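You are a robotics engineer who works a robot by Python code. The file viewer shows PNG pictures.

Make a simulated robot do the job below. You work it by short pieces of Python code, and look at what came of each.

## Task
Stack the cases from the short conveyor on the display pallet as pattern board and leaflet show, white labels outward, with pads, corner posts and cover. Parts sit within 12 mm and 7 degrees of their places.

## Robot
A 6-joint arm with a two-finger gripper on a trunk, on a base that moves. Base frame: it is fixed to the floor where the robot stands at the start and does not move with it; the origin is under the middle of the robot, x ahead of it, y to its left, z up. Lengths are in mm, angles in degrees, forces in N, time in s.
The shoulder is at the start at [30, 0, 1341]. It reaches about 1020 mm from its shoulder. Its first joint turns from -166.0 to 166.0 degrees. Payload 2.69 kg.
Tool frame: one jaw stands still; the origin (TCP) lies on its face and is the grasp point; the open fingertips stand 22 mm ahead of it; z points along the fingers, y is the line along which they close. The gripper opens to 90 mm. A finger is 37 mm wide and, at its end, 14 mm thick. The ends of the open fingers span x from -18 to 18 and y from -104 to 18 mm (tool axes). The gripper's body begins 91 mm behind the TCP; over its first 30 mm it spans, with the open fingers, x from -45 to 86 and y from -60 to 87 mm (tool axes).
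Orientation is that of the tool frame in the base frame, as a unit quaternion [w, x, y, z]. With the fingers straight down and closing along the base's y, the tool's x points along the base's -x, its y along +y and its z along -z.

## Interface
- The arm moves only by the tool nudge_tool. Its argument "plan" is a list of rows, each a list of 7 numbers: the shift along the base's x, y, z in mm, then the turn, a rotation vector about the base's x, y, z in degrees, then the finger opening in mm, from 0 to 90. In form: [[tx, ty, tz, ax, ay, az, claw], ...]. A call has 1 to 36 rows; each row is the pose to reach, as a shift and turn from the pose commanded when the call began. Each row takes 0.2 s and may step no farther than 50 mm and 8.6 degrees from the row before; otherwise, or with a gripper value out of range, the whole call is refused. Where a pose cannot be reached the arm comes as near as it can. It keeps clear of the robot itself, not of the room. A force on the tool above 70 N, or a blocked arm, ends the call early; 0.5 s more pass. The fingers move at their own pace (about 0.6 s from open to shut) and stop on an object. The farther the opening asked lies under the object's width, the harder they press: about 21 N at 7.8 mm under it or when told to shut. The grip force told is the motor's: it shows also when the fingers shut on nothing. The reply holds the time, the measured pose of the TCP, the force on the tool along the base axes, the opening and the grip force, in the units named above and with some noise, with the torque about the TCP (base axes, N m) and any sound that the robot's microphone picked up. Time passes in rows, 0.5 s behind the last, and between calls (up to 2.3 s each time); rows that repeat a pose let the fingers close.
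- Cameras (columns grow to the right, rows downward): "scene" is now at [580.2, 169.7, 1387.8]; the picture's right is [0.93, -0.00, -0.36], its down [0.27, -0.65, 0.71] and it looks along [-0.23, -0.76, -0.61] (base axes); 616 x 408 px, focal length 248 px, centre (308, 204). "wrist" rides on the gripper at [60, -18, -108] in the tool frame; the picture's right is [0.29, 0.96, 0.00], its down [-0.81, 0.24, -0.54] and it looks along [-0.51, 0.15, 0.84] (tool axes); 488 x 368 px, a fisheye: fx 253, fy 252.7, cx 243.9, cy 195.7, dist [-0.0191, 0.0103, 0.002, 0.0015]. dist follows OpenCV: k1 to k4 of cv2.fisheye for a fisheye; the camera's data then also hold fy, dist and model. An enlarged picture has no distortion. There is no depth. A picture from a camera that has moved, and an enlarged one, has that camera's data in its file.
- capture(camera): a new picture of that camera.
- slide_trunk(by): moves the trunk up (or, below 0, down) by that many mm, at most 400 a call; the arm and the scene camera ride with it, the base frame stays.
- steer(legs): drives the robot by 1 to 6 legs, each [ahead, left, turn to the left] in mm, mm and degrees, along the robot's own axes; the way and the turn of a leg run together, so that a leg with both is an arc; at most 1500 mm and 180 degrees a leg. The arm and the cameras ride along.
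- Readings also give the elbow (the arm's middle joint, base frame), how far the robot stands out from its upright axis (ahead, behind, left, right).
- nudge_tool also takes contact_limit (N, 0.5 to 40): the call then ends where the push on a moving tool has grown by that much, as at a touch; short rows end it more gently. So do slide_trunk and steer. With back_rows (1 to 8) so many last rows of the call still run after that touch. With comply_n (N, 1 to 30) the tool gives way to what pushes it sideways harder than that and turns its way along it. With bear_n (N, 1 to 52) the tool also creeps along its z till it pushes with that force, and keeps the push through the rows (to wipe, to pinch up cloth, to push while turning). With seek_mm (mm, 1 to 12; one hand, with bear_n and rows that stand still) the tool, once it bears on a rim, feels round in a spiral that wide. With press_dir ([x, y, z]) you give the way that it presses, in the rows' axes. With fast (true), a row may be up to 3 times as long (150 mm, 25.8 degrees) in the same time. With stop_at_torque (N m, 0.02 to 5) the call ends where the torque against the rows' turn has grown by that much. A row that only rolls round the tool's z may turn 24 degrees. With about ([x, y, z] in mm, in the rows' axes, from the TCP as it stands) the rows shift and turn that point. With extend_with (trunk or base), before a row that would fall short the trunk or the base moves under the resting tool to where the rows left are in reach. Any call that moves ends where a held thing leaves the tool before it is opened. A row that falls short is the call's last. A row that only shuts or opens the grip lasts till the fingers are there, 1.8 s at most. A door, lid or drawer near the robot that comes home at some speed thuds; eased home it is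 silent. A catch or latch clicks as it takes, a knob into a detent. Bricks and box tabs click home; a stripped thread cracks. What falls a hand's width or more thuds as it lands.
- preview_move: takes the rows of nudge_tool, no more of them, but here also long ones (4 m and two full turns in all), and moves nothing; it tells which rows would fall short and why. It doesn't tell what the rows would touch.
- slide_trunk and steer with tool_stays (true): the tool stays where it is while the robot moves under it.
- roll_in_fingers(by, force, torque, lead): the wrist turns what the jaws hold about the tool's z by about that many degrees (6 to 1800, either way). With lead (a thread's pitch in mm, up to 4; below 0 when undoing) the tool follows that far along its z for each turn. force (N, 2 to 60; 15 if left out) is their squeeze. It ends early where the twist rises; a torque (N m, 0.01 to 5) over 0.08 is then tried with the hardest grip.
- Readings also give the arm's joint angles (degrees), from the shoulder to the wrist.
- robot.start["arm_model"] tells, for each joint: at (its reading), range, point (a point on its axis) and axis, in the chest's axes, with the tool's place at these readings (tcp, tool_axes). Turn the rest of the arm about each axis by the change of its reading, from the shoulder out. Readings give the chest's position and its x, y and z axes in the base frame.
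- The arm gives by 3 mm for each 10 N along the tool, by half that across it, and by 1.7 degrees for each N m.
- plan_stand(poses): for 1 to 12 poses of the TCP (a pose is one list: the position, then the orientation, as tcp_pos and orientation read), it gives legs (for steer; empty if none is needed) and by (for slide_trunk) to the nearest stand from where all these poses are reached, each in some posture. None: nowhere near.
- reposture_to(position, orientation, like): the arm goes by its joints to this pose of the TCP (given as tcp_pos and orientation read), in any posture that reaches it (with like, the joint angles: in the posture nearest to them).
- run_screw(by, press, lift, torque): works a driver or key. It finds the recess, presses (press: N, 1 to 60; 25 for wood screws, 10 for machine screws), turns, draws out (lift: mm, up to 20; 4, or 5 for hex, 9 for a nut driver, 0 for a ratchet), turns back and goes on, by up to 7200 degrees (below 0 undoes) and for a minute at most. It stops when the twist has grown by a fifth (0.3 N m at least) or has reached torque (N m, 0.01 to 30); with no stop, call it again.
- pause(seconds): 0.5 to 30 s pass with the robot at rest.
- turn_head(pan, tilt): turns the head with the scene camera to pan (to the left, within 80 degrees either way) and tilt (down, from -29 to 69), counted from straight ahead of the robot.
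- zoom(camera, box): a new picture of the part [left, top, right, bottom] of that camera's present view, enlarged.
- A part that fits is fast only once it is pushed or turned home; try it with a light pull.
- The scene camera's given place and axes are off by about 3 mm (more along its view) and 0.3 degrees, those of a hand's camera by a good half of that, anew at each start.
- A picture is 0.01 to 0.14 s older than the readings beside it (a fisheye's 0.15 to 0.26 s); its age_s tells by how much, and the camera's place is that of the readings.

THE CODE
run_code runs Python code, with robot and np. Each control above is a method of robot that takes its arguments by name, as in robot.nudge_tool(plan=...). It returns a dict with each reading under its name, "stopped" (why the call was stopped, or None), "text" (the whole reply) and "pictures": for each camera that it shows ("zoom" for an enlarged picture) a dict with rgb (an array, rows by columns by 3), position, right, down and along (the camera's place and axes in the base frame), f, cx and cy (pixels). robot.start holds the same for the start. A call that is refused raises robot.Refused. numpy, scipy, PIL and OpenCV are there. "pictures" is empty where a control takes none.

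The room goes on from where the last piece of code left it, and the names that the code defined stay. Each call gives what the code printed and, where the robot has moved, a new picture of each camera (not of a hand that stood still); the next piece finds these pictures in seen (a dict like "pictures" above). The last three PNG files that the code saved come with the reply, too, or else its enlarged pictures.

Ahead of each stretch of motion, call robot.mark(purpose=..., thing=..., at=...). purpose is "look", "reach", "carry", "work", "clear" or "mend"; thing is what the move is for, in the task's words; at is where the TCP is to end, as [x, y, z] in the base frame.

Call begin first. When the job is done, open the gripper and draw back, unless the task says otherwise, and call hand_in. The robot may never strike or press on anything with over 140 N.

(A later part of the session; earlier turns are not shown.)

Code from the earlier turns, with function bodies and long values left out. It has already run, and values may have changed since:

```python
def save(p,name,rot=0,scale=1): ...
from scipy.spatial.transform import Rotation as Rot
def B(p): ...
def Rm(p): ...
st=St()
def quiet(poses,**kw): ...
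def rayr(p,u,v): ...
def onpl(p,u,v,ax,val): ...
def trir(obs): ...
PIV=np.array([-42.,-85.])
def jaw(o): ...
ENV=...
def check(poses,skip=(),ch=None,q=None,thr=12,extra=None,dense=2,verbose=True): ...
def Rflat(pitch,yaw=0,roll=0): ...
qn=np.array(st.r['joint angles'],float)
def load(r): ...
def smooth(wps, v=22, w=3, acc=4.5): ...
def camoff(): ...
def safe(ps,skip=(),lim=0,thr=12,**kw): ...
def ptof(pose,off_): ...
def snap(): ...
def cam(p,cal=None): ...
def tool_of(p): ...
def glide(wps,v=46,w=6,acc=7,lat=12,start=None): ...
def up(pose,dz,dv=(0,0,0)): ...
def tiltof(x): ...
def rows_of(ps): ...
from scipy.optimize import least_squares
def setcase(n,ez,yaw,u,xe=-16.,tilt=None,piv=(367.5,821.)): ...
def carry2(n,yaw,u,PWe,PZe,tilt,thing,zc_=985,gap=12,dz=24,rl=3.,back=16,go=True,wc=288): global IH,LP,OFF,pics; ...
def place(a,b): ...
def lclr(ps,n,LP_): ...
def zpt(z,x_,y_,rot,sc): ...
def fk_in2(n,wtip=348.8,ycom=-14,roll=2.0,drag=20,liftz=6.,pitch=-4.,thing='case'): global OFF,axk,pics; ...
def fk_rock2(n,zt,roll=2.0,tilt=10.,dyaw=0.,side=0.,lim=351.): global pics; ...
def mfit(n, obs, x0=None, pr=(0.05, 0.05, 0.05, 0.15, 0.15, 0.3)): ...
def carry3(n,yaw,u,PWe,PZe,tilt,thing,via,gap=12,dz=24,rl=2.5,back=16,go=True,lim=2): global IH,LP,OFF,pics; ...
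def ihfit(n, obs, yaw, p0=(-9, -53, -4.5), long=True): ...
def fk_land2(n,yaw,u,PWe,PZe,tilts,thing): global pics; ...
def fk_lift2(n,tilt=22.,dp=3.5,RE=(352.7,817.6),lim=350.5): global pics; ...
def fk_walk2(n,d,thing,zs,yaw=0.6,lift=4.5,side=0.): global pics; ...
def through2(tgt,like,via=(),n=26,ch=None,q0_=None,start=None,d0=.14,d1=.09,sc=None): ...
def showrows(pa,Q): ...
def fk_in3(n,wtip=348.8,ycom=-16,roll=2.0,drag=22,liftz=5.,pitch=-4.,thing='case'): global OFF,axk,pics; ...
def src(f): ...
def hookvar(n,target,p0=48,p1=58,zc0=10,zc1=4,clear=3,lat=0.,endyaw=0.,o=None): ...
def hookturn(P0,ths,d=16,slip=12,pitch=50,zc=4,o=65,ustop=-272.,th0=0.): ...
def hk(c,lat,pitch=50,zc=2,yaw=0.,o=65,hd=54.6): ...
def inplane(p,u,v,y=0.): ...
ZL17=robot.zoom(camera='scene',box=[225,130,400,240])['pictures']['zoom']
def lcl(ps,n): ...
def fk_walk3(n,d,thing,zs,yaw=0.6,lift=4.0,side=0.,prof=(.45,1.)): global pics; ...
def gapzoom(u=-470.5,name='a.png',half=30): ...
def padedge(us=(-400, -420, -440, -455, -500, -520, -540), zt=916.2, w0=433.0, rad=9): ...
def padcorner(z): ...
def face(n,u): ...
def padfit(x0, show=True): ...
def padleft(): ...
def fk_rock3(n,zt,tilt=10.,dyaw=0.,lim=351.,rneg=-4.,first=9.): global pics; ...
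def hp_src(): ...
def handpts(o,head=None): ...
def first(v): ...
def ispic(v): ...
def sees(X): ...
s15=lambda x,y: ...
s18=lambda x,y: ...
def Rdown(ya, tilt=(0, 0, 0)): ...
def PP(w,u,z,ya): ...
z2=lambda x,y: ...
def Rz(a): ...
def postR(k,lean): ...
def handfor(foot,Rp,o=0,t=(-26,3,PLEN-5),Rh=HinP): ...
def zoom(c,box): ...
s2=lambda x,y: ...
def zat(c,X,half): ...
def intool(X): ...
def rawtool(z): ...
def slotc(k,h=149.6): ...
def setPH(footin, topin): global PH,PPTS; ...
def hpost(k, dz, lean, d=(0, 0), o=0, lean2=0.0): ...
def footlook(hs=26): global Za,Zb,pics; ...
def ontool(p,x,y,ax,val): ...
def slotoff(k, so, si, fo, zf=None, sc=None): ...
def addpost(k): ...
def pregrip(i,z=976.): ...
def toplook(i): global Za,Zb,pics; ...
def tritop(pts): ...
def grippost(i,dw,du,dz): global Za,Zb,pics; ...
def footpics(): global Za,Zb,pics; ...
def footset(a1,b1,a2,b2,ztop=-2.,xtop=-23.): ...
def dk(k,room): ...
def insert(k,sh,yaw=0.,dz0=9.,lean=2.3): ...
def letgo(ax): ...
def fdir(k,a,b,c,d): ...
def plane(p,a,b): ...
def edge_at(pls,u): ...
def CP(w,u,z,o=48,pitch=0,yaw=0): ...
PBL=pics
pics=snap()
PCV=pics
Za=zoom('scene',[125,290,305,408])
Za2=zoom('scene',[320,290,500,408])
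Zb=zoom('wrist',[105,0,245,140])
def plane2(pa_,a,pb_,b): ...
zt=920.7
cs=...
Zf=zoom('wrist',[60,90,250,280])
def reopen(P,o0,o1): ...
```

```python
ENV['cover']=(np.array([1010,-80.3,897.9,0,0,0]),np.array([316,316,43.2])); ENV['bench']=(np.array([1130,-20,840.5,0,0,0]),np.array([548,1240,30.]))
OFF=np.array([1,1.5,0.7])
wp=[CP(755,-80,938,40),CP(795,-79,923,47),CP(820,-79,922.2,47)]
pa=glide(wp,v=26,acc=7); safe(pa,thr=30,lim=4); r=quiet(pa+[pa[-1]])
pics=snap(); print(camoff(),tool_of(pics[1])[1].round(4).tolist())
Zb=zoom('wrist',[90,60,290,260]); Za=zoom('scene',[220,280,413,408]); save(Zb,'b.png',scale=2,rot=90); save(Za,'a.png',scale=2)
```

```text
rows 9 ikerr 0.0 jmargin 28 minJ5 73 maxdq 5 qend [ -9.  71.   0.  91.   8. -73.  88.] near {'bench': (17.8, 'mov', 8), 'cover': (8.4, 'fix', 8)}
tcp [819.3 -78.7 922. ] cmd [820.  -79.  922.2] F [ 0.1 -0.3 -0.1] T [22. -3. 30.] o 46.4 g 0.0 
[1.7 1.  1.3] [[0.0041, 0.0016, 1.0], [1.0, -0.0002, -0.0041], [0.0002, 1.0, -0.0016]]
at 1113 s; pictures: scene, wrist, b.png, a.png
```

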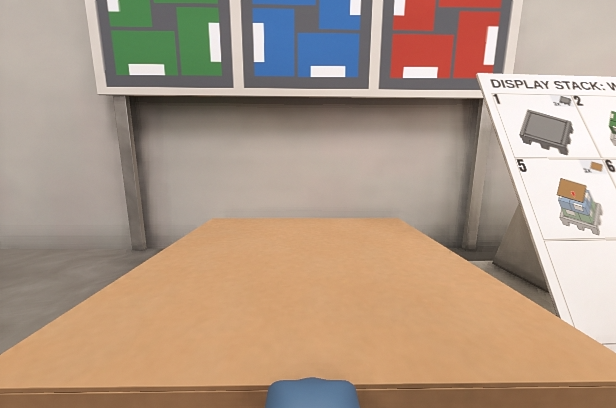

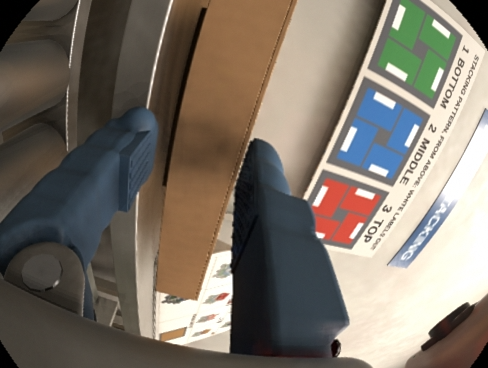

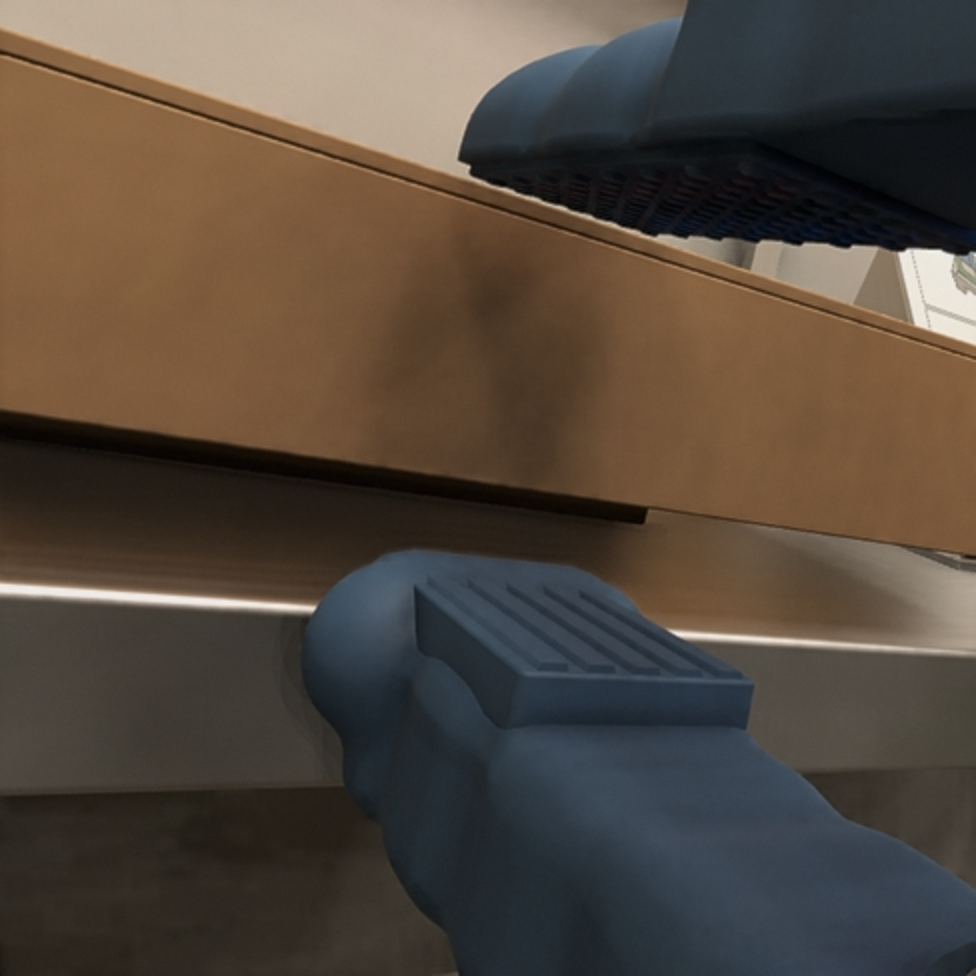

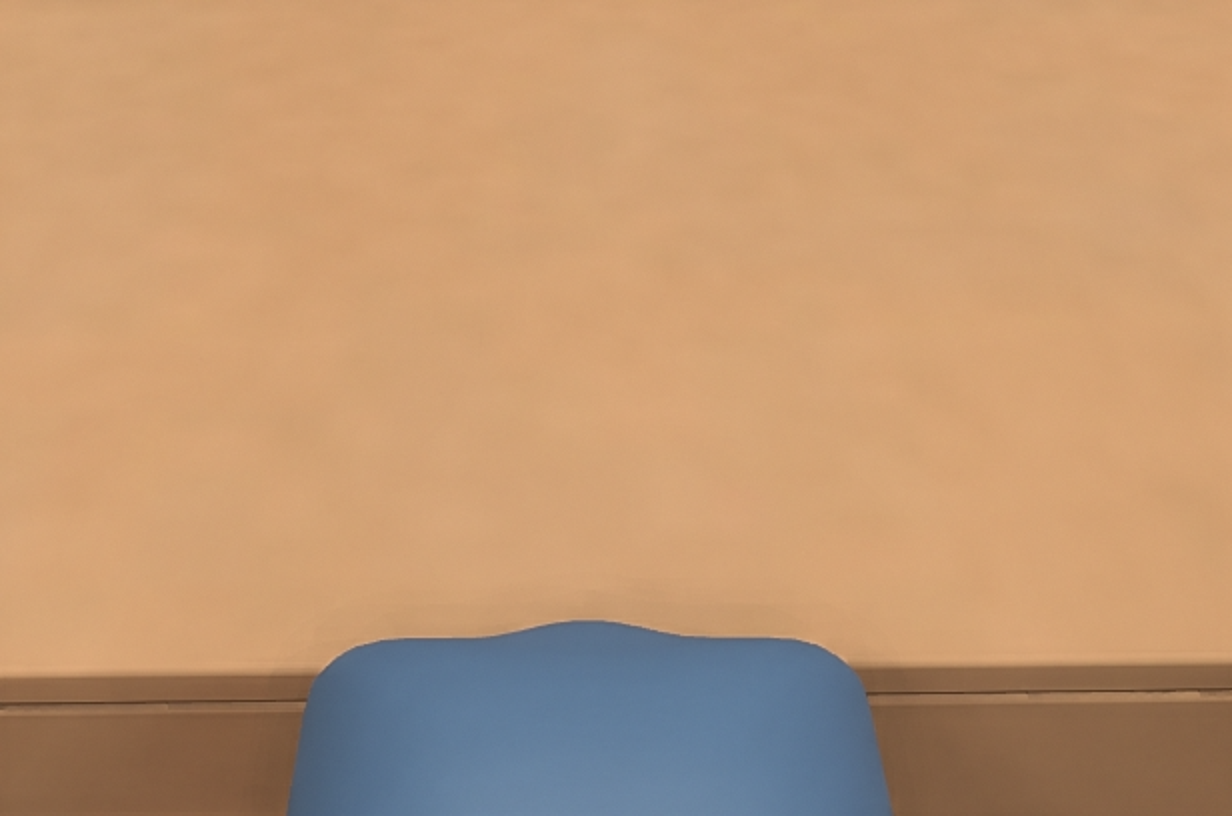

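```python
zb=lambda x,y:zpt(Zb,x,y,90,2)
pls=[plane(Za,s2(0,674),s2(1230,663)),plane(Zb,zb(0,27),zb(970,345))]; e_=edge_at(pls,-80); print('top edge',e_,intool([e_[0],-80,e_[1]]))
zf=intool([e_[0],-80,e_[1]])[2]
print('skirt bottom',ontool(Zb,*zb(300,452),2,zf),ontool(Zb,*zb(640,507),2,zf))
print('bench edge',ontool(Zb,*zb(250,603),2,zf+4.4),ontool(Zb,*zb(750,640),2,zf+4.4))
for nm,xy,xx in [('pad root near',(525,673),13.65),('pad root far',(752,683),-13.65),('pad front near',(415,585),13.65),('pad root base',(507,728),13.65)]: print(nm,ontool(Zb,*zb(*xy),0,xx))
for zz in (13,15,18): print('bulb top',zz,ontool(Zb,*zb(500,558),2,zz),'bulb bottom',ontool(Zb,*zb(340,735),2,zz))
# bulb as a sphere at the end of a capsule: tangent rays
T_,Rt_=tool_of(pics[1]); rays=[]
for xy in [(400,551),(360,570),(325,597),(306,630),(303,660),(312,698),(335,730)]:
    o,d=rayr(Zb,*zb(*xy)); rays.append(((o-T_)@Rt_,d@Rt_/np.linalg.norm(d)))
for rad in (7,8,9):
    s=least_squares(lambda c:[np.linalg.norm(np.cross(c-o,d))-rad for o,d in rays],[10,-55,14.]); print(rad,s.x,np.abs(s.fun).max())
print('block',onpl(Zb,*zb(647,523),2,855.3),onpl(pics[1],203,8,2,855.3))
```

```text
top edge [852.4 919.7] [ 0.2 -1.1 34.1]
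skirt bottom [ 23.8 -44.1  34.1] [-32.7 -44.6  34.1]
bench edge [ 23.1 -66.   38.5] [-66.6 -66.2  38.5]
pad root near [ 13.6 -49.4 -24.7]
pad root far [-13.6 -49.7 -24.2]
pad front near [ 13.6 -51.9   6.1]
pad root base [ 13.6 -54.5 -24.1]
bulb top 13 [  0.4 -49.6  13. ] bulb bottom [ 14.8 -72.   13. ]
bulb top 15 [ -0.6 -50.1  15. ] bulb bottom [ 14.1 -72.9  15. ]
bulb top 18 [ -2.  -50.9  18. ] bulb bottom [ 13.  -74.2  18. ]
7 [ 28.3 -45.8 -29.9] 0.30303666495389603
8 [ 23.8 -49.8 -18.9] 0.3463276171115801
9 [ 19.3 -53.8  -7.9] 0.3896185683672506
block [ 940.9 -175.3  855.3] [947.5  11.4 855.3]
at 1113 s; pictures: none, as the robot has not moved
```

```python
cur=(st.p,st.R,st.o); w0=up(cur,2.5,[5,0,0]); w1=up(cur,2.5,[26.5,0,0])
pa=smooth([w0,w1],v=4.5,acc=3); r=quiet(pa+[pa[-1]],contact_limit=3)
pics=snap(); Zb=zoom('wrist',[90,60,290,260]); save(Zb,'b.png',scale=2,rot=90); print(camoff())
```

```text
tcp [846.9 -79.9 923.8] cmd [846.5 -79.  924.7] F [ 0.1 -0.1  0.6] T [-11.  19.  20.] o 46.1 g 0.0 
[1.1 1.3 0.3]
at 1115 s; pictures: scene, wrist, b.png
```

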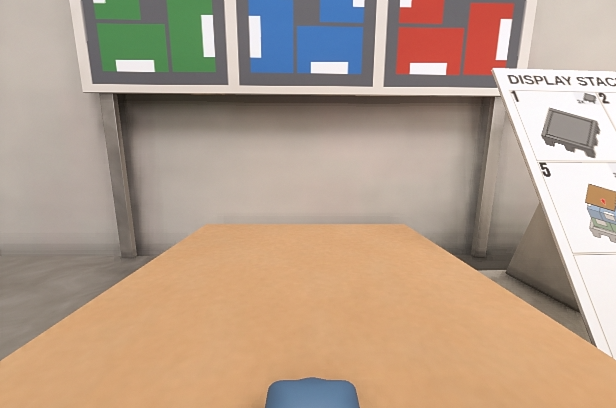

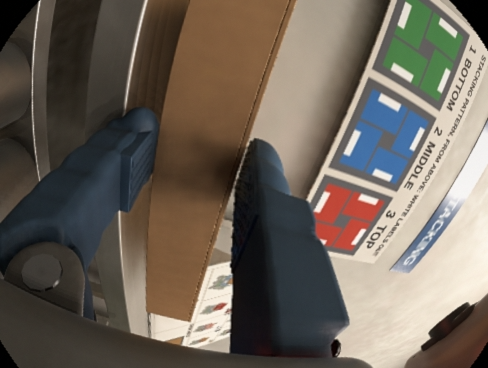

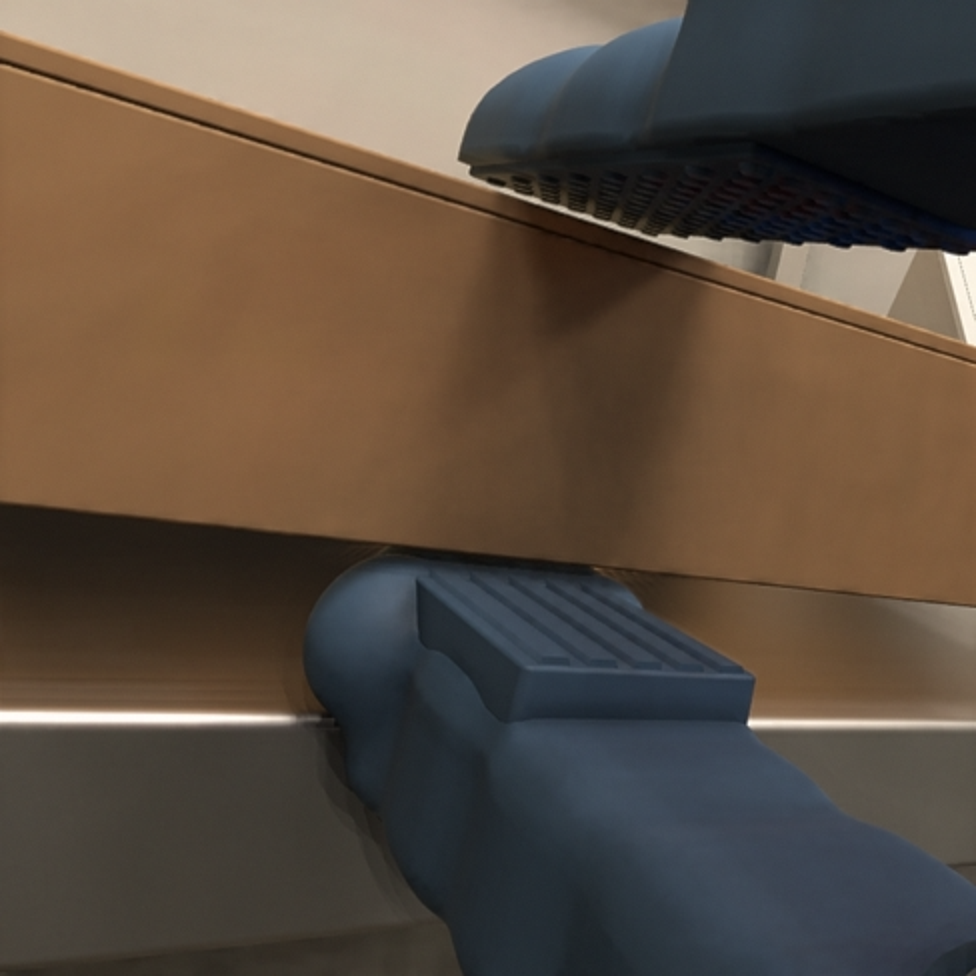

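```python
print('skirt face',ontool(Zb,*zb(300,535),1,-47.9),'top edge',ontool(Zb,*zb(0,30),1,-4.7))
cur=(st.p,st.R,st.o); a=up(cur,-1.0); b=up(cur,-3.6)
r=quiet([(a[0],a[1],42),(b[0],b[1],25),(b[0],b[1],25),(b[0],b[1],25)])
pics=snap(); Zb=zoom('wrist',[90,60,290,260]); save(Zb,'b.png',scale=2,rot=90); print(camoff())
```

```text
skirt face [ 27.9 -47.9   8. ] top edge [69.4 -4.7  3.5]
tcp [846.7 -80.3 922.1] cmd [846.5 -79.  921.1] F [-0.3  1.   3.3] T [  33. -224.  -10.] o 40.8 g 21.0 
[ 1.4  1.6 -0.3]
at 1116 s; pictures: scene, wrist, b.png
```

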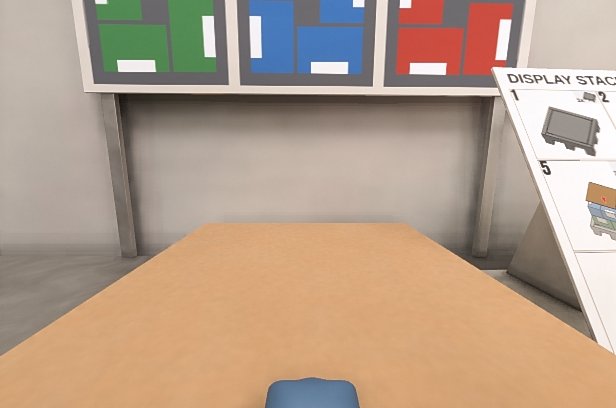

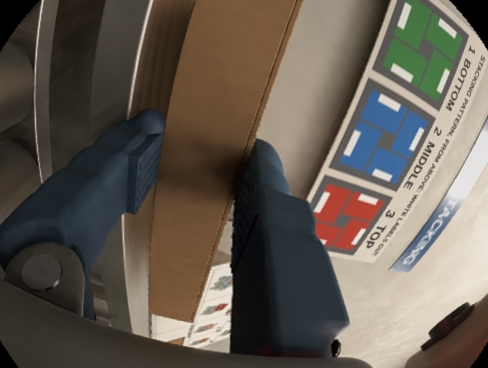

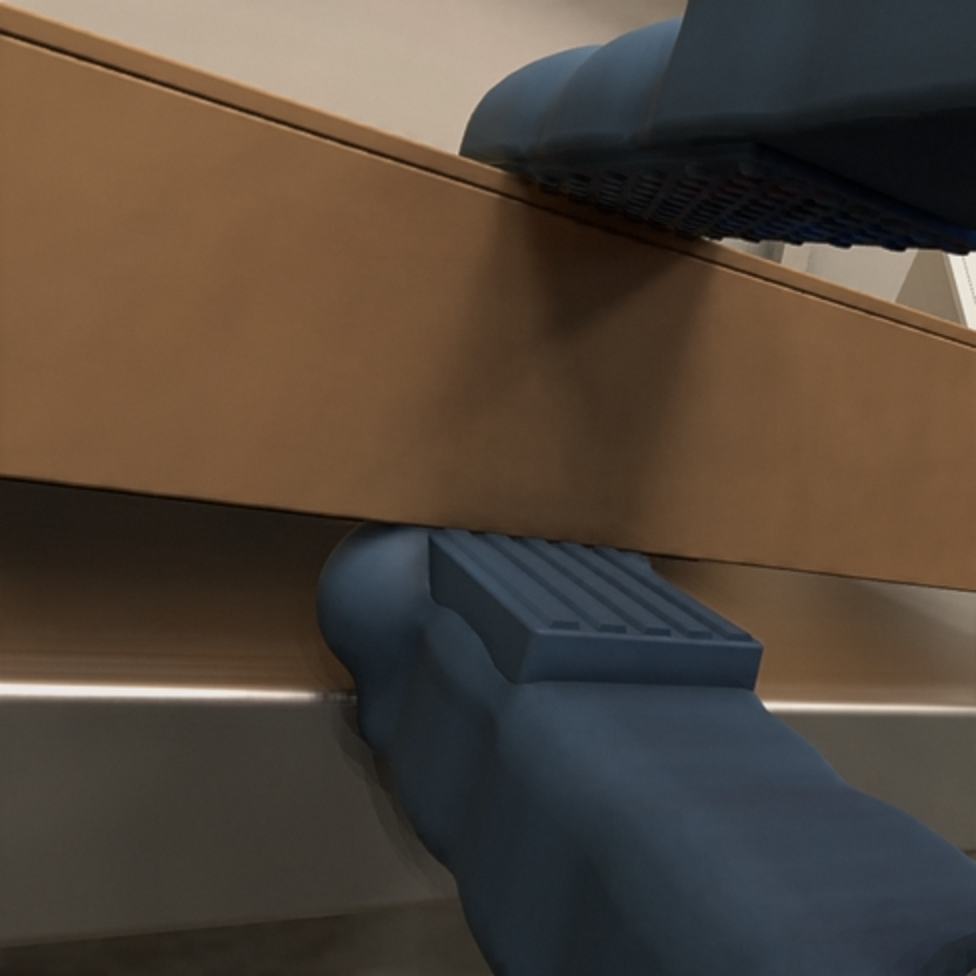

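```python
CV0=pics
cur=(st.p,st.R,st.o); g=up(cur,22)
pa=smooth([g],v=6,acc=2)
robot.mark(purpose='carry',thing='cover',at=list(map(float,B([572,-332,1036.])))); r=quiet(pa+[pa[-1]]*2); print(load(r))
pics=snap(); Za=zoom('scene',[180,170,440,342]); save(Za,'a.png',scale=2); Zb=zoom('wrist',[90,60,290,260]); save(Zb,'b.png',scale=2,rot=90)
```

```text
tcp [847.5 -78.3 943.9] cmd [846.5 -79.  943.1] F [ 0.3 -0.  -0.9] T [-46. 149. -10.] o 40.8 g 20.4 
Fz -0.9 y 0 z 0
at 1118 s; pictures: scene, wrist, a.png, b.png
```

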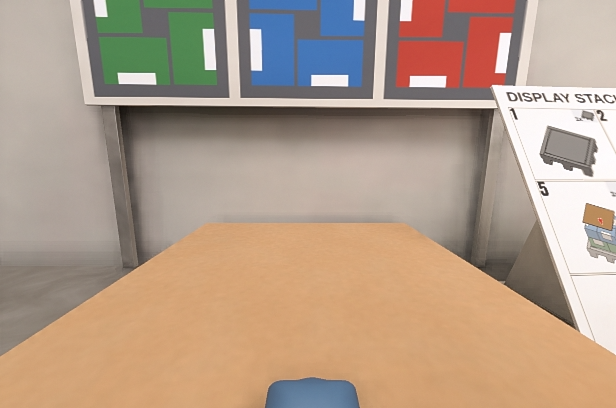

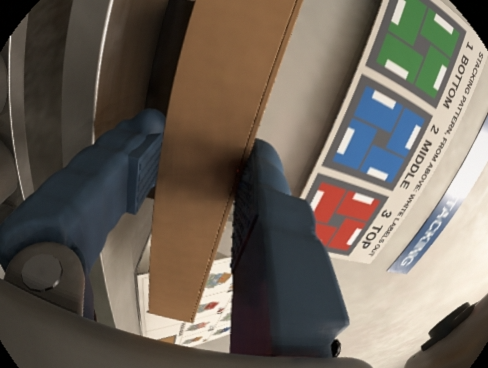

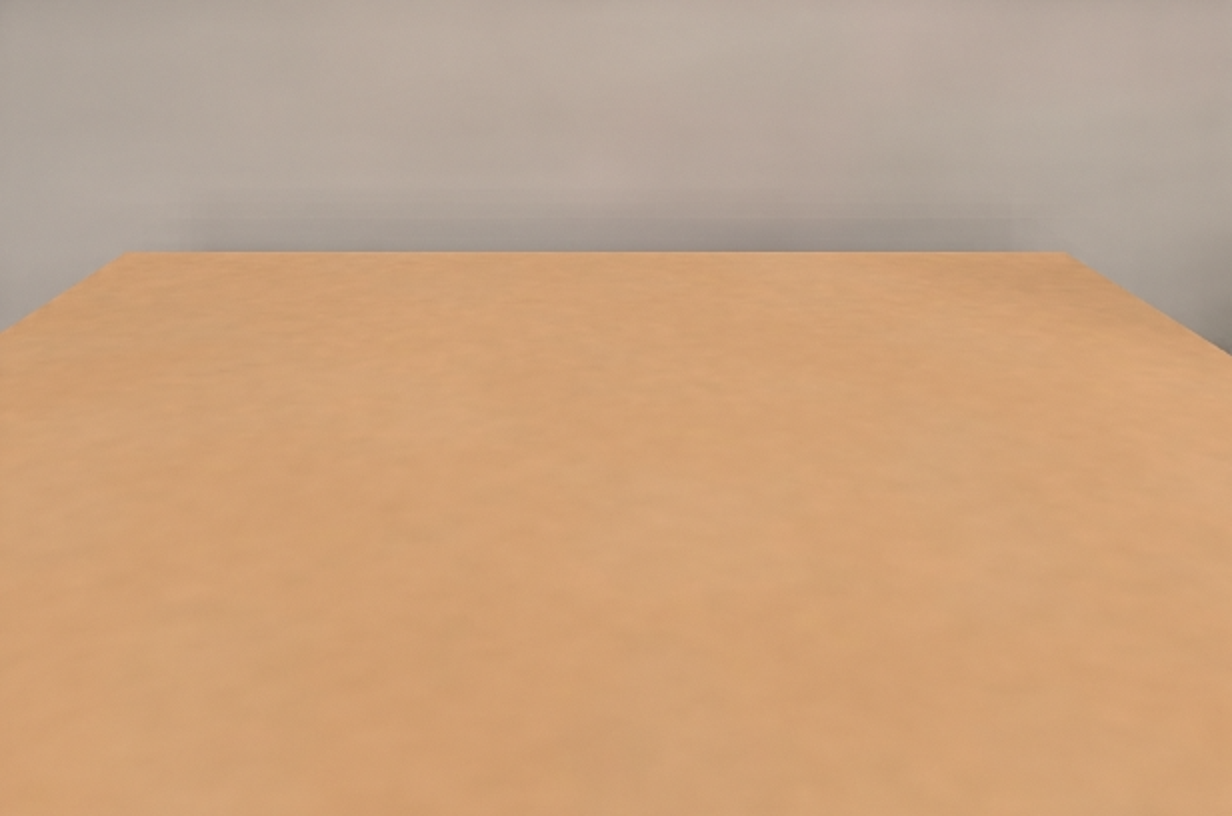

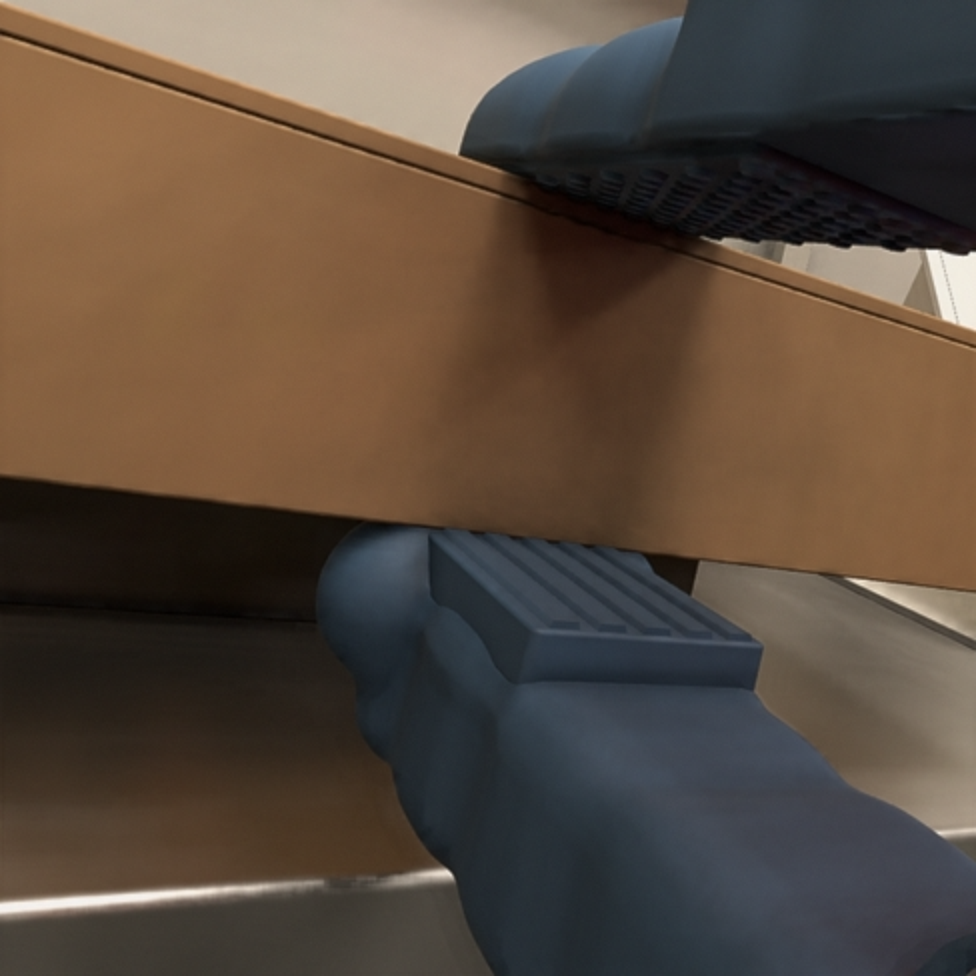

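```python
ZL_=zoom('scene',[0,280,136,370]); ZR_=zoom('scene',[480,280,616,370]); Zn=zoom('wrist',[130,270,220,360])
def tanedge(z,cols,top=True):
    im=z['rgb'].astype(float); s=(im[...,0]-im[...,2])/(im.sum(2)+1); out=[]
    for c in cols:
        col=s[:,c-1:c+2].mean(1); lo=np.median(col[:8]); hi=np.median(col[-8:])
        if hi-lo<.06: continue
        th=(lo+hi)/2; k=np.where(col<th)[0].max()
        if k<len(col)-2: out.append((c,k+(th-col[k])/(col[k+1]-col[k])))
    return out
EL=tanedge(ZL_,range(20,500,60)); ER=tanedge(ZR_,range(120,600,60)); EF=tanedge(Za,range(100,520,60)); EFl=tanedge(Za,[10,25,40]); EFr=tanedge(Za,[555,575,600]); print(len(EL),len(ER),len(EF),EFl,EFr)
save(Zn,'a.png',scale=2); save(ZL_,'b.png'); save(ZR_,'c.png')
```

```text
8 8 7 [(10, np.float64(159.63565111328262)), (25, np.float64(149.96276165345117)), (40, np.float64(140.28273609561623))] [(555, np.float64(139.83975161509684)), (575, np.float64(152.38980317208384)), (600, np.float64(167.7291229472548))]
at 1118 s; pictures: a.png, b.png, c.png
```

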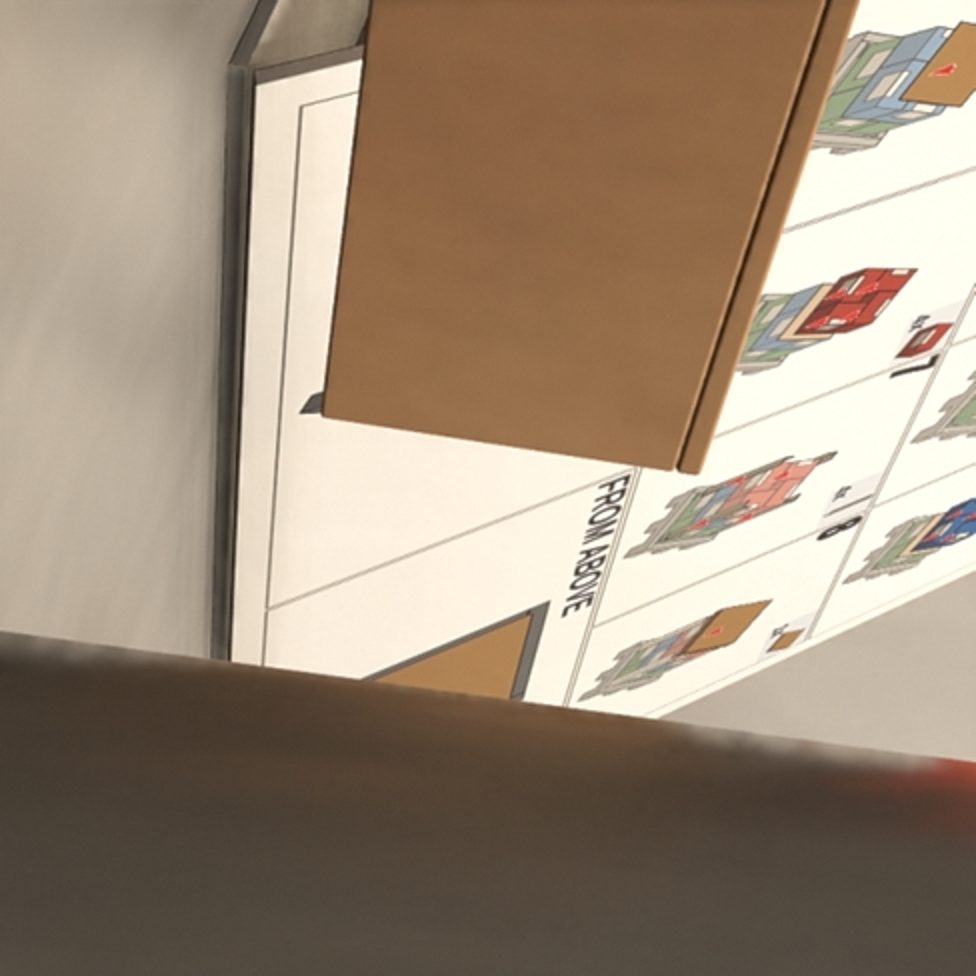

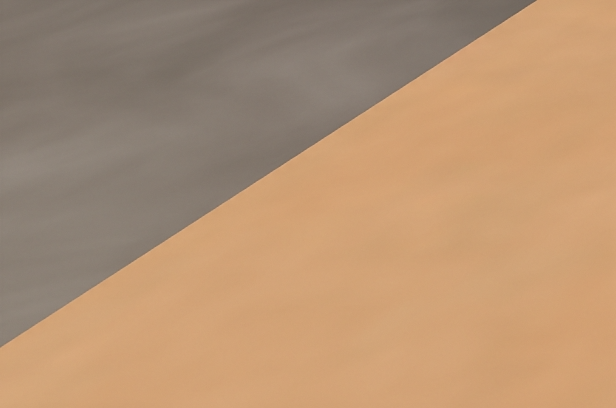

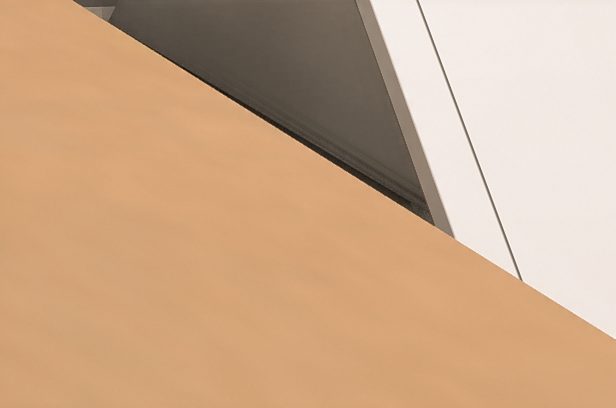

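```python
T_,Rt_=tool_of(pics[1])
def tray(p,xy): o,d=rayr(p,*xy); return (o-T_)@Rt_,d@Rt_/np.linalg.norm(d)
# cover frame: origin at the middle of the near top edge; x left, y up, z away
obs=[]
for p,E,key in [(ZL_,EL,'L'),(Za,EFl,'L'),(ZR_,ER,'R'),(Za,EFr,'R'),(Za,EF,'F')]: obs+=[(tray(p,e),key) for e in E]
obs+=[(tray(Zb,zb(*e)),'T') for e in [(4,2),(460,155),(970,324)]]+[(tray(Zb,zb(*e)),'B') for e in [(2,476),(330,516),(700,561),(970,588)]]
obs+=[(tray(Zn,s2(*e)),k) for e,k in [((858,2),'T'),((699,473),'T'),((699,473),'V'),((323,416),'V'),((323,416),'B'),((370,2),'B')]]
def res(v):
    t=v[:3]; Rr=Rot.from_rotvec(np.radians(v[3:6])); S=v[6]; H=v[7]; out=[]
    ed={'L':([S/2,0,0],[0,0,1]),'R':([-S/2,0,0],[0,0,1]),'F':([0,0,S],[1,0,0]),'T':([0,0,0],[1,0,0]),'B':([0,-H,0],[1,0,0]),'V':([-S/2,0,0],[0,1,0])}
    for (o,d),k in obs:
        a=Rr.apply(ed[k][0])+t; e=Rr.apply(ed[k][1]); n=np.cross(d,e); n/=np.linalg.norm(n); out.append(n@(a-o))
    return np.r_[out,(v[7]-43)*1.0,(v[6]-316)*.3]
s=least_squares(res,[0,0,7,0,0,0,316,43.]); print(s.x.round(2).tolist(),np.abs(s.fun).max().round(2)); CVH=s.x.copy()
print('centre in tool',Rot.from_rotvec(np.radians(CVH[3:6])).apply([0,0,CVH[6]/2])+CVH[:3])
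```

```text
[0.51, -1.66, 5.96, 0.36, 0.67, -0.03, 319.23, 43.12] 0.97
centre in tool [  2.4  -2.7 165.6]
at 1118 s; pictures: none, as the robot has not moved
```

```python
print('leaflet top-left',trir([(PCV[0],*s2(849,259)),(pics[0],491,86),(ZL17,*s15(68,37))]))
print('leaflet bottom-left',onpl(PCV[0],*s2(938,641),2,857),'from BL view',onpl(PBL[0],*s2(725,783),2,857),onpl(PBL[0],*s2(80,812),2,857))
CVC=np.array([1.5,-1.,164.5]); CVY=0.4
S=np.array([[a,b,c] for a in np.linspace(-158,158,9) for c in np.linspace(-158,158,9) for b in (0,-43) if (abs(a)==158 or abs(c)==158 or b==0)])
CVP=Rot.from_euler('y',CVY,degrees=True).apply(S)+CVC
def cvpose(w,u,z,yaw,o=25,pitch=-0.3):
    R=Rflat(pitch,yaw-CVY,90); return (B([w,u,z])-R.apply(CVC),R,o)
ENV.pop('cover'); ENV['block']=(np.array([1030,-82,886,0,0,0]),np.array([180,188,61.]))
PCEN=np.array([572.5,-497.5])
c0=ptof((st.p,st.R,st.o),CVC); print(c0)
wp=[cvpose(1008,-77,985,0.4),cvpose(950,-72,1040,0),cvpose(800,-90,1092,-8),cvpose(660,-230,1112,-40),cvpose(590,-400,1114,-75),cvpose(PCEN[0],PCEN[1]+8,1100,-89),cvpose(*PCEN,1088,-89.4)]
pa=glide(wp,v=30,w=4.5,acc=4,lat=5); print([Rm(x[0]).round().tolist() for x in wp]); c_=check(pa,extra=CVP,thr=60)
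```

```text
leaflet top-left (array([1084.3, -286.5, 1120.1]), [array([-0.2,  0.3]), array([0.2, 1.1]), array([-0.4, -2. ])])
leaflet bottom-left [ 936.4 -300.8  857. ] from BL view [ 944.5 -288.7  857. ] [ 966.8 -720.3  857. ]
[1011.   -77.5  942.1]
[[843.0, -78.0, 985.0], [785.0, -72.0, 1040.0], [637.0, -67.0, 1092.0], [534.0, -125.0, 1112.0], [547.0, -241.0, 1114.0], [569.0, -325.0, 1100.0], [570.0, -333.0, 1088.0]]
rows 42 ikerr 0.0 jmargin 10 minJ5 67 maxdq 6 qend [ -7.  49.   0. 105.  95. -93.  64.] near {'bench': (44.6, 'load', 0), 'leaflet': (-37.0, 'load', 15), 'PFLa': (23.9, 'load', 41), 'PFLb': (23.5, 'load', 41), 'PFRa': (24.6, 'load', 41), 'PFRb': (23.6, 'load', 41), 'PBRa': (23.6, 'load', 41), 'PBRb': (23.7, 'load', 41), 'PBLa': (22.5, 'load', 41), 'PBLb': (23.8, 'load', 41), 'block': (26.6, 'load', 0), 'R1': (20.0, 'mov', 41), 'R4': (19.1, 'load', 41), 'R2': (20.2, 'load', 41), 'R3': (20.1, 'load', 41)}
at 1118 s; pictures: none, as the robot has not moved
```

```python
ENV['leaflet']=(np.array([1040,-502,990,0,0,0]),np.array([220,444,270.]))
wp=[cvpose(1008,-77,985,0.4),cvpose(950,-72,1040,0),cvpose(790,-85,1095,-8),cvpose(650,-225,1118,-40),cvpose(588,-395,1120,-75),cvpose(PCEN[0],PCEN[1]+4,1106,-89.4)]
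pa=glide(wp,v=32,w=4.8,acc=4,lat=5); safe([(p,R,46) for p,R,o in pa],extra=CVP,thr=60,lim=3)
r=quiet(pa+[pa[-1]]); print(load(r))
pics=snap(); print(camoff(),qn); save(pics[0],'a.png',scale=2); save(pics[1],'b.png',scale=2,rot=90)
```

```text
rows 40 ikerr 0.0 jmargin 9 minJ5 67 maxdq 7 qend [ -8.  47.   0. 105.  95. -93.  63.] near {'bench': (29.4, 'mov', 0), 'leaflet': (15.8, 'load', 16), 'PFLa': (41.9, 'load', 39), 'PFLb': (40.5, 'load', 39), 'PFRa': (41.8, 'load', 39), 'PFRb': (40.9, 'load', 39), 'PBRa': (40.9, 'load', 39), 'PBRb': (41.2, 'load', 39), 'PBLa': (40.0, 'load', 39), 'PBLb': (41.9, 'load', 39), 'block': (26.6, 'load', 0), 'R1': (19.6, 'mov', 39), 'R4': (23.6, 'mov', 39), 'R2': (31.9, 'load', 38), 'R3': (31.6, 'load', 37)}
tcp [ 569.5 -329.4 1105.9] cmd [ 570.4 -329.  1106.1] F [ 0.1 -0.3 -0.9] T [138.  29. -30.] o 40.8 g 21.6 
Fz -0.9 y 0 z 0
[ 2.3 -0.9  1.1] [ -7.5  46.3   0.  106.5  95.2 -92.9  63.2]
at 1127 s; pictures: scene, wrist, a.png, b.png
```

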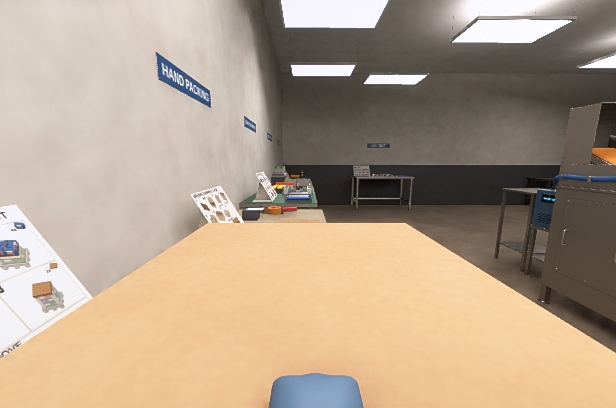

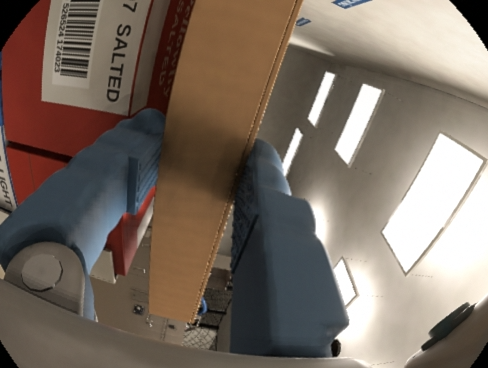

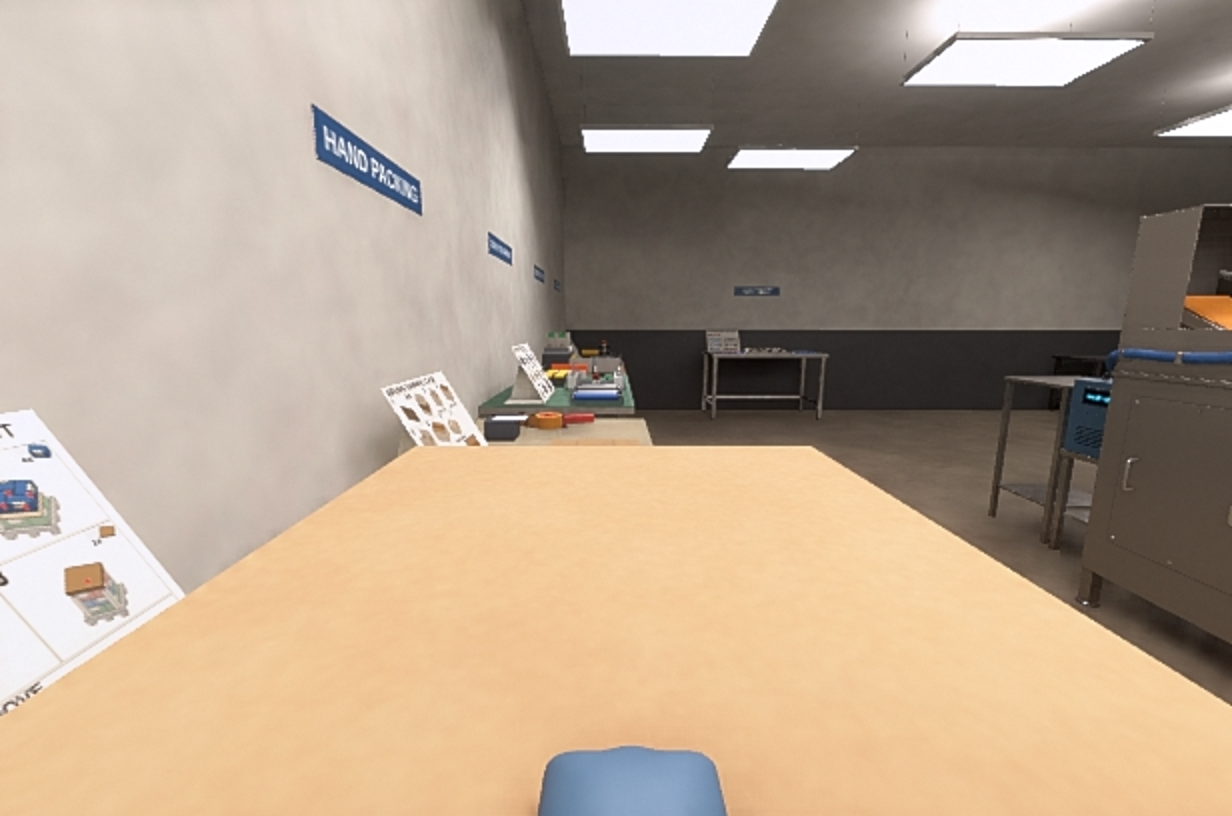

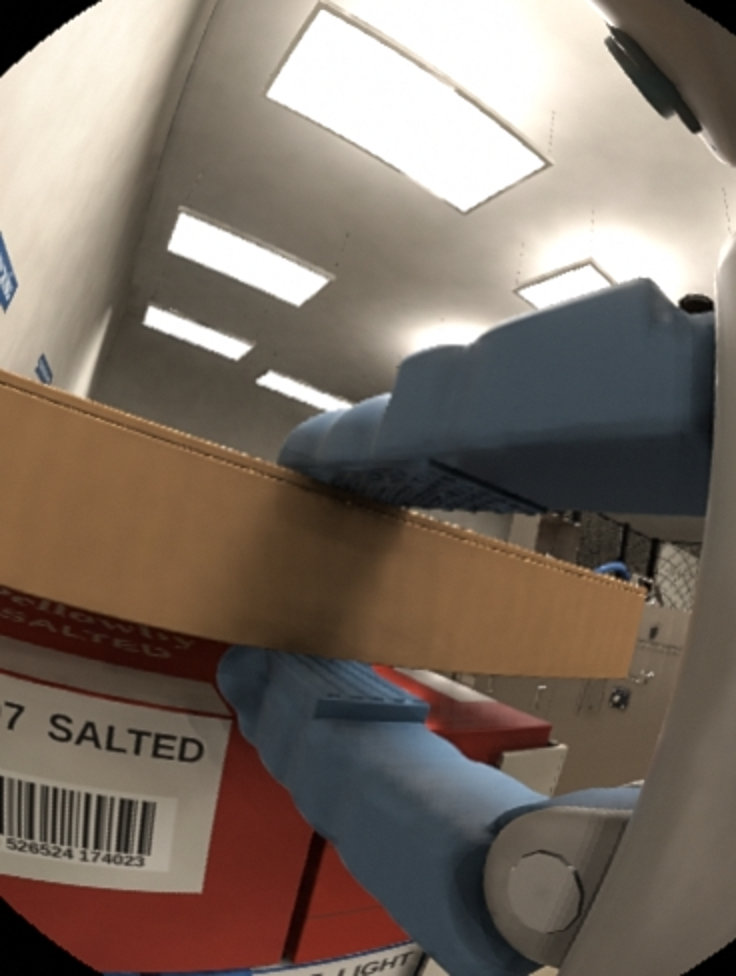

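```python
Zn=zoom('wrist',[80,225,200,345]); save(Zn,'a.png',scale=2,rot=90); Zb=zoom('wrist',[40,0,200,160]); save(Zb,'b.png',scale=2,rot=90)
```

```text
at 1127 s; pictures: a.png, b.png
```

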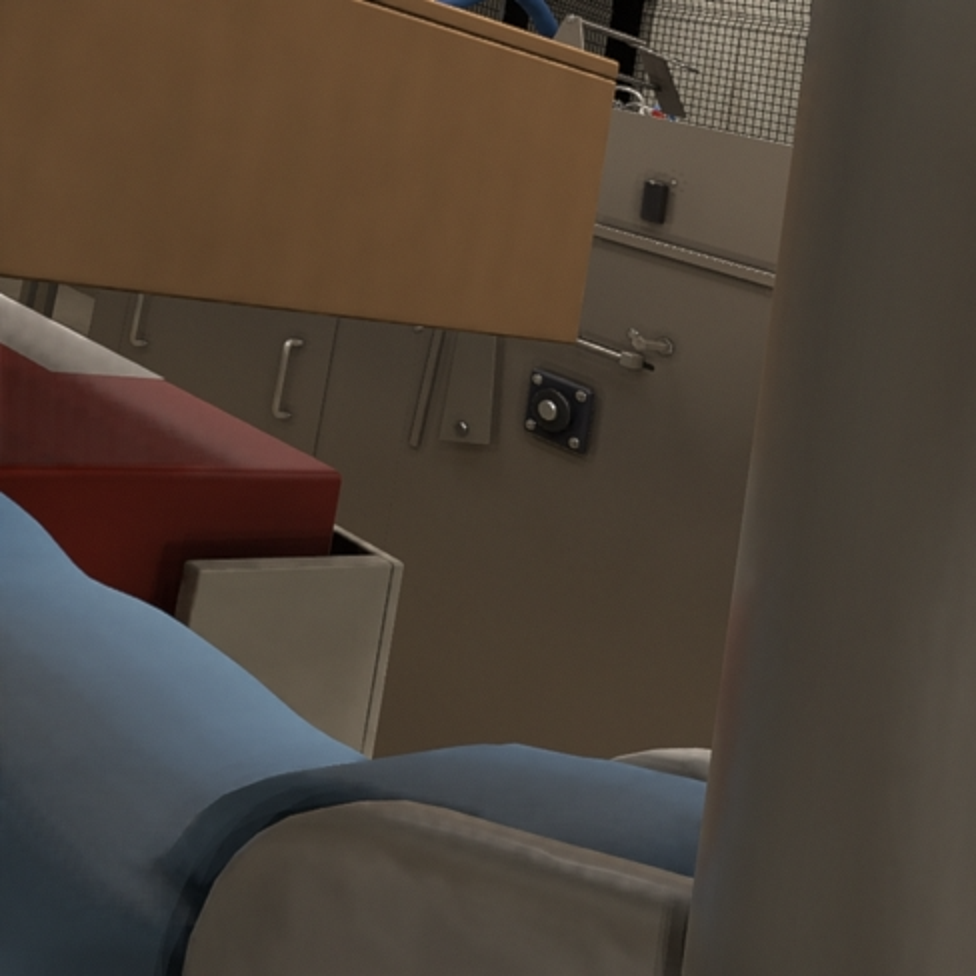

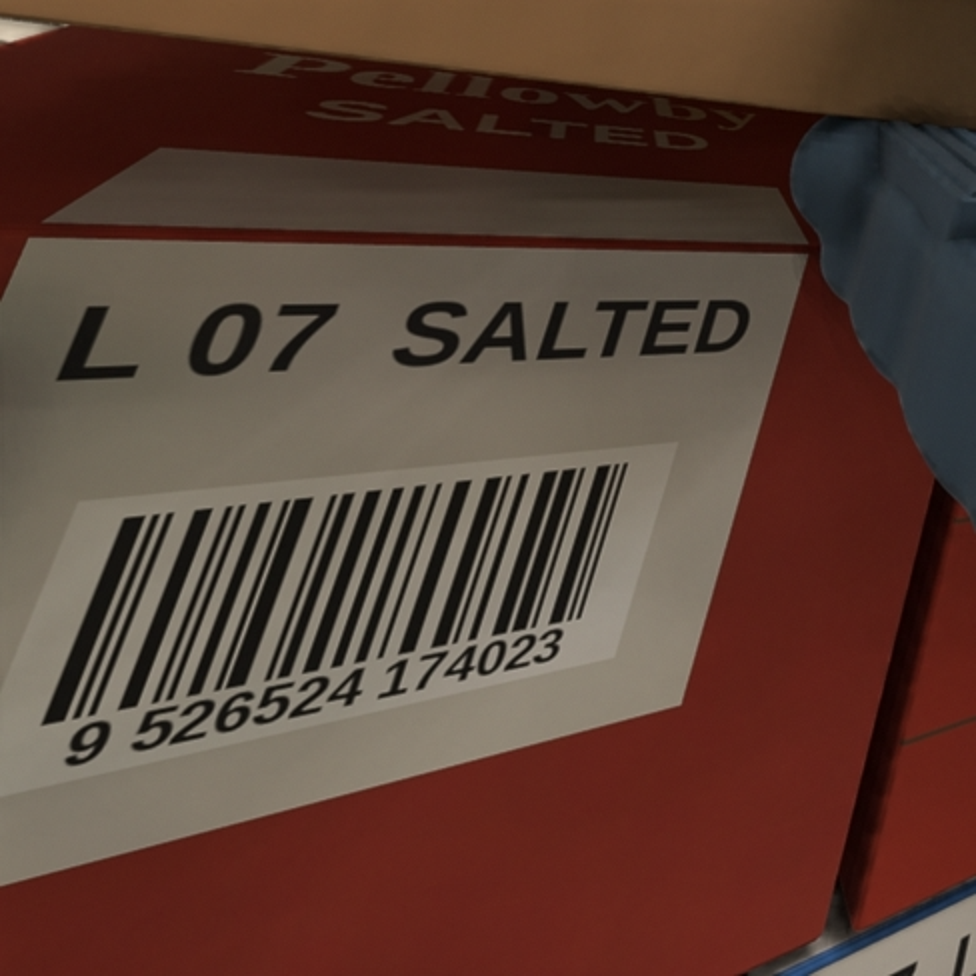

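```python
T_,Rt_=tool_of(pics[1]); zn=lambda x,y:zpt(Zn,x,y,90,2); print('tool',T_,Rt_.round(4).tolist(),'cam',cam(Zn)[0])
for zz in (1020,1021,1022,1023,1024):
    a=onpl(Zn,*zn(403,565),2,zz); b=onpl(Zn,*zn(198,569),2,zz); print(zz,a,b,np.linalg.norm(a-b).round(1),np.degrees(np.arctan2((b-a)[1],(b-a)[0])).round(1),intool(a))
for uu in (-355,-357,-359,-361):
    t=onpl(Zb,*zb(800,247),1,uu); t2=onpl(Zb,*zb(30,229),1,uu); b=onpl(Zb,*zb(821,937),1,uu); c=onpl(Zn,*zn(340,473),1,uu-1); print(uu,'R1 top',t,t2,'bottom',b,(t-b)[2].round(1),'R4 corner',c)
# cover's near corner from the same picture, by its 43 mm height
for zt_ in (5,6,7,8):
    a=ontool(Zn,*zn(618,62),2,zt_); b=ontool(Zn,*zn(575,342),2,zt_); print(zt_,a,b,(a-b)[1].round(2),T_+Rt_@b)
```

```text
tool [ 568.1 -328.1 1105. ] [[1.0, -0.003, 0.0068], [0.0068, 0.0036, -1.0], [0.0029, 1.0, 0.0036]] cam [ 626.8 -221.5 1087.2]
1020 [ 415.3 -353.8 1020. ] [ 461.4 -354.3 1020. ] 46.1 -0.6 [-153.2  -84.7   24.3]
1021 [ 418.5 -351.8 1021. ] [ 463.9 -352.3 1021. ] 45.4 -0.6 [-150.   -83.7   22.4]
1022 [ 421.6 -349.9 1022. ] [ 466.4 -350.4 1022. ] 44.7 -0.6 [-146.9  -82.7   20.4]
1023 [ 424.8 -347.9 1023. ] [ 468.8 -348.4 1023. ] 44.1 -0.6 [-143.7  -81.7   18.5]
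1024 [ 427.9 -345.9 1024. ] [ 471.3 -346.4 1024. ] 43.4 -0.6 [-140.6  -80.7   16.6]
-355 R1 top [ 581.1 -355.  1032.8] [ 667.6 -355.  1032.6] bottom [ 543.1 -355.   918. ] 114.8 R4 corner [ 431.7 -356.  1032.5]
-357 R1 top [ 580.4 -357.  1032. ] [ 668.2 -357.  1031.7] bottom [ 541.9 -357.   915.5] 116.5 R4 corner [ 428.8 -358.  1031.7]
-359 R1 top [ 579.7 -359.  1031.2] [ 668.8 -359.  1030.9] bottom [ 540.6 -359.   913. ] 118.3 R4 corner [ 425.9 -360.  1030.9]
-361 R1 top [ 579.  -361.  1030.4] [ 669.4 -361.  1030.1] bottom [ 539.4 -361.   910.4] 120.0 R4 corner [ 423.  -362.  1030.1]
5 [-154.1   -1.9    5. ] [-154.8  -43.7    5. ] 41.8 [ 413.5 -334.3 1060.9]
6 [-156.    -1.8    6. ] [-156.7  -44.     6. ] 42.18 [ 411.6 -335.3 1060.6]
7 [-157.9   -1.6    7. ] [-158.6  -44.2    7. ] 42.55 [ 409.7 -336.4 1060.4]
8 [-159.8   -1.5    8. ] [-160.6  -44.4    8. ] 42.93 [ 407.7 -337.4 1060.2]
at 1127 s; pictures: none, as the robot has not moved
```

```python
cur=(st.p,st.R,st.o); w1=up(cur,-14,[2.7,-2.8,0]); w2=up(w1,-36)
pa=smooth([w1,w2],v=5,acc=2.5); r=quiet(pa+[pa[-1]],contact_limit=2.5); print(load(r))
pics=snap(); print(camoff()); Zn=zoom('wrist',[80,225,200,345]); save(Zn,'a.png',scale=2,rot=90); save(pics[1],'b.png',scale=2,rot=90)
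```

```text
tcp [ 572.6 -332.7 1057.5] cmd [ 573.1 -331.8 1056.1] F [ 0.3  0.1 -0.9] T [119.  18. -30.] o 40.8 g 20.9 
Fz -0.9 y 0 z 0
[ 2.2 -0.8  0.3]
at 1130 s; pictures: scene, wrist, a.png, b.png
```

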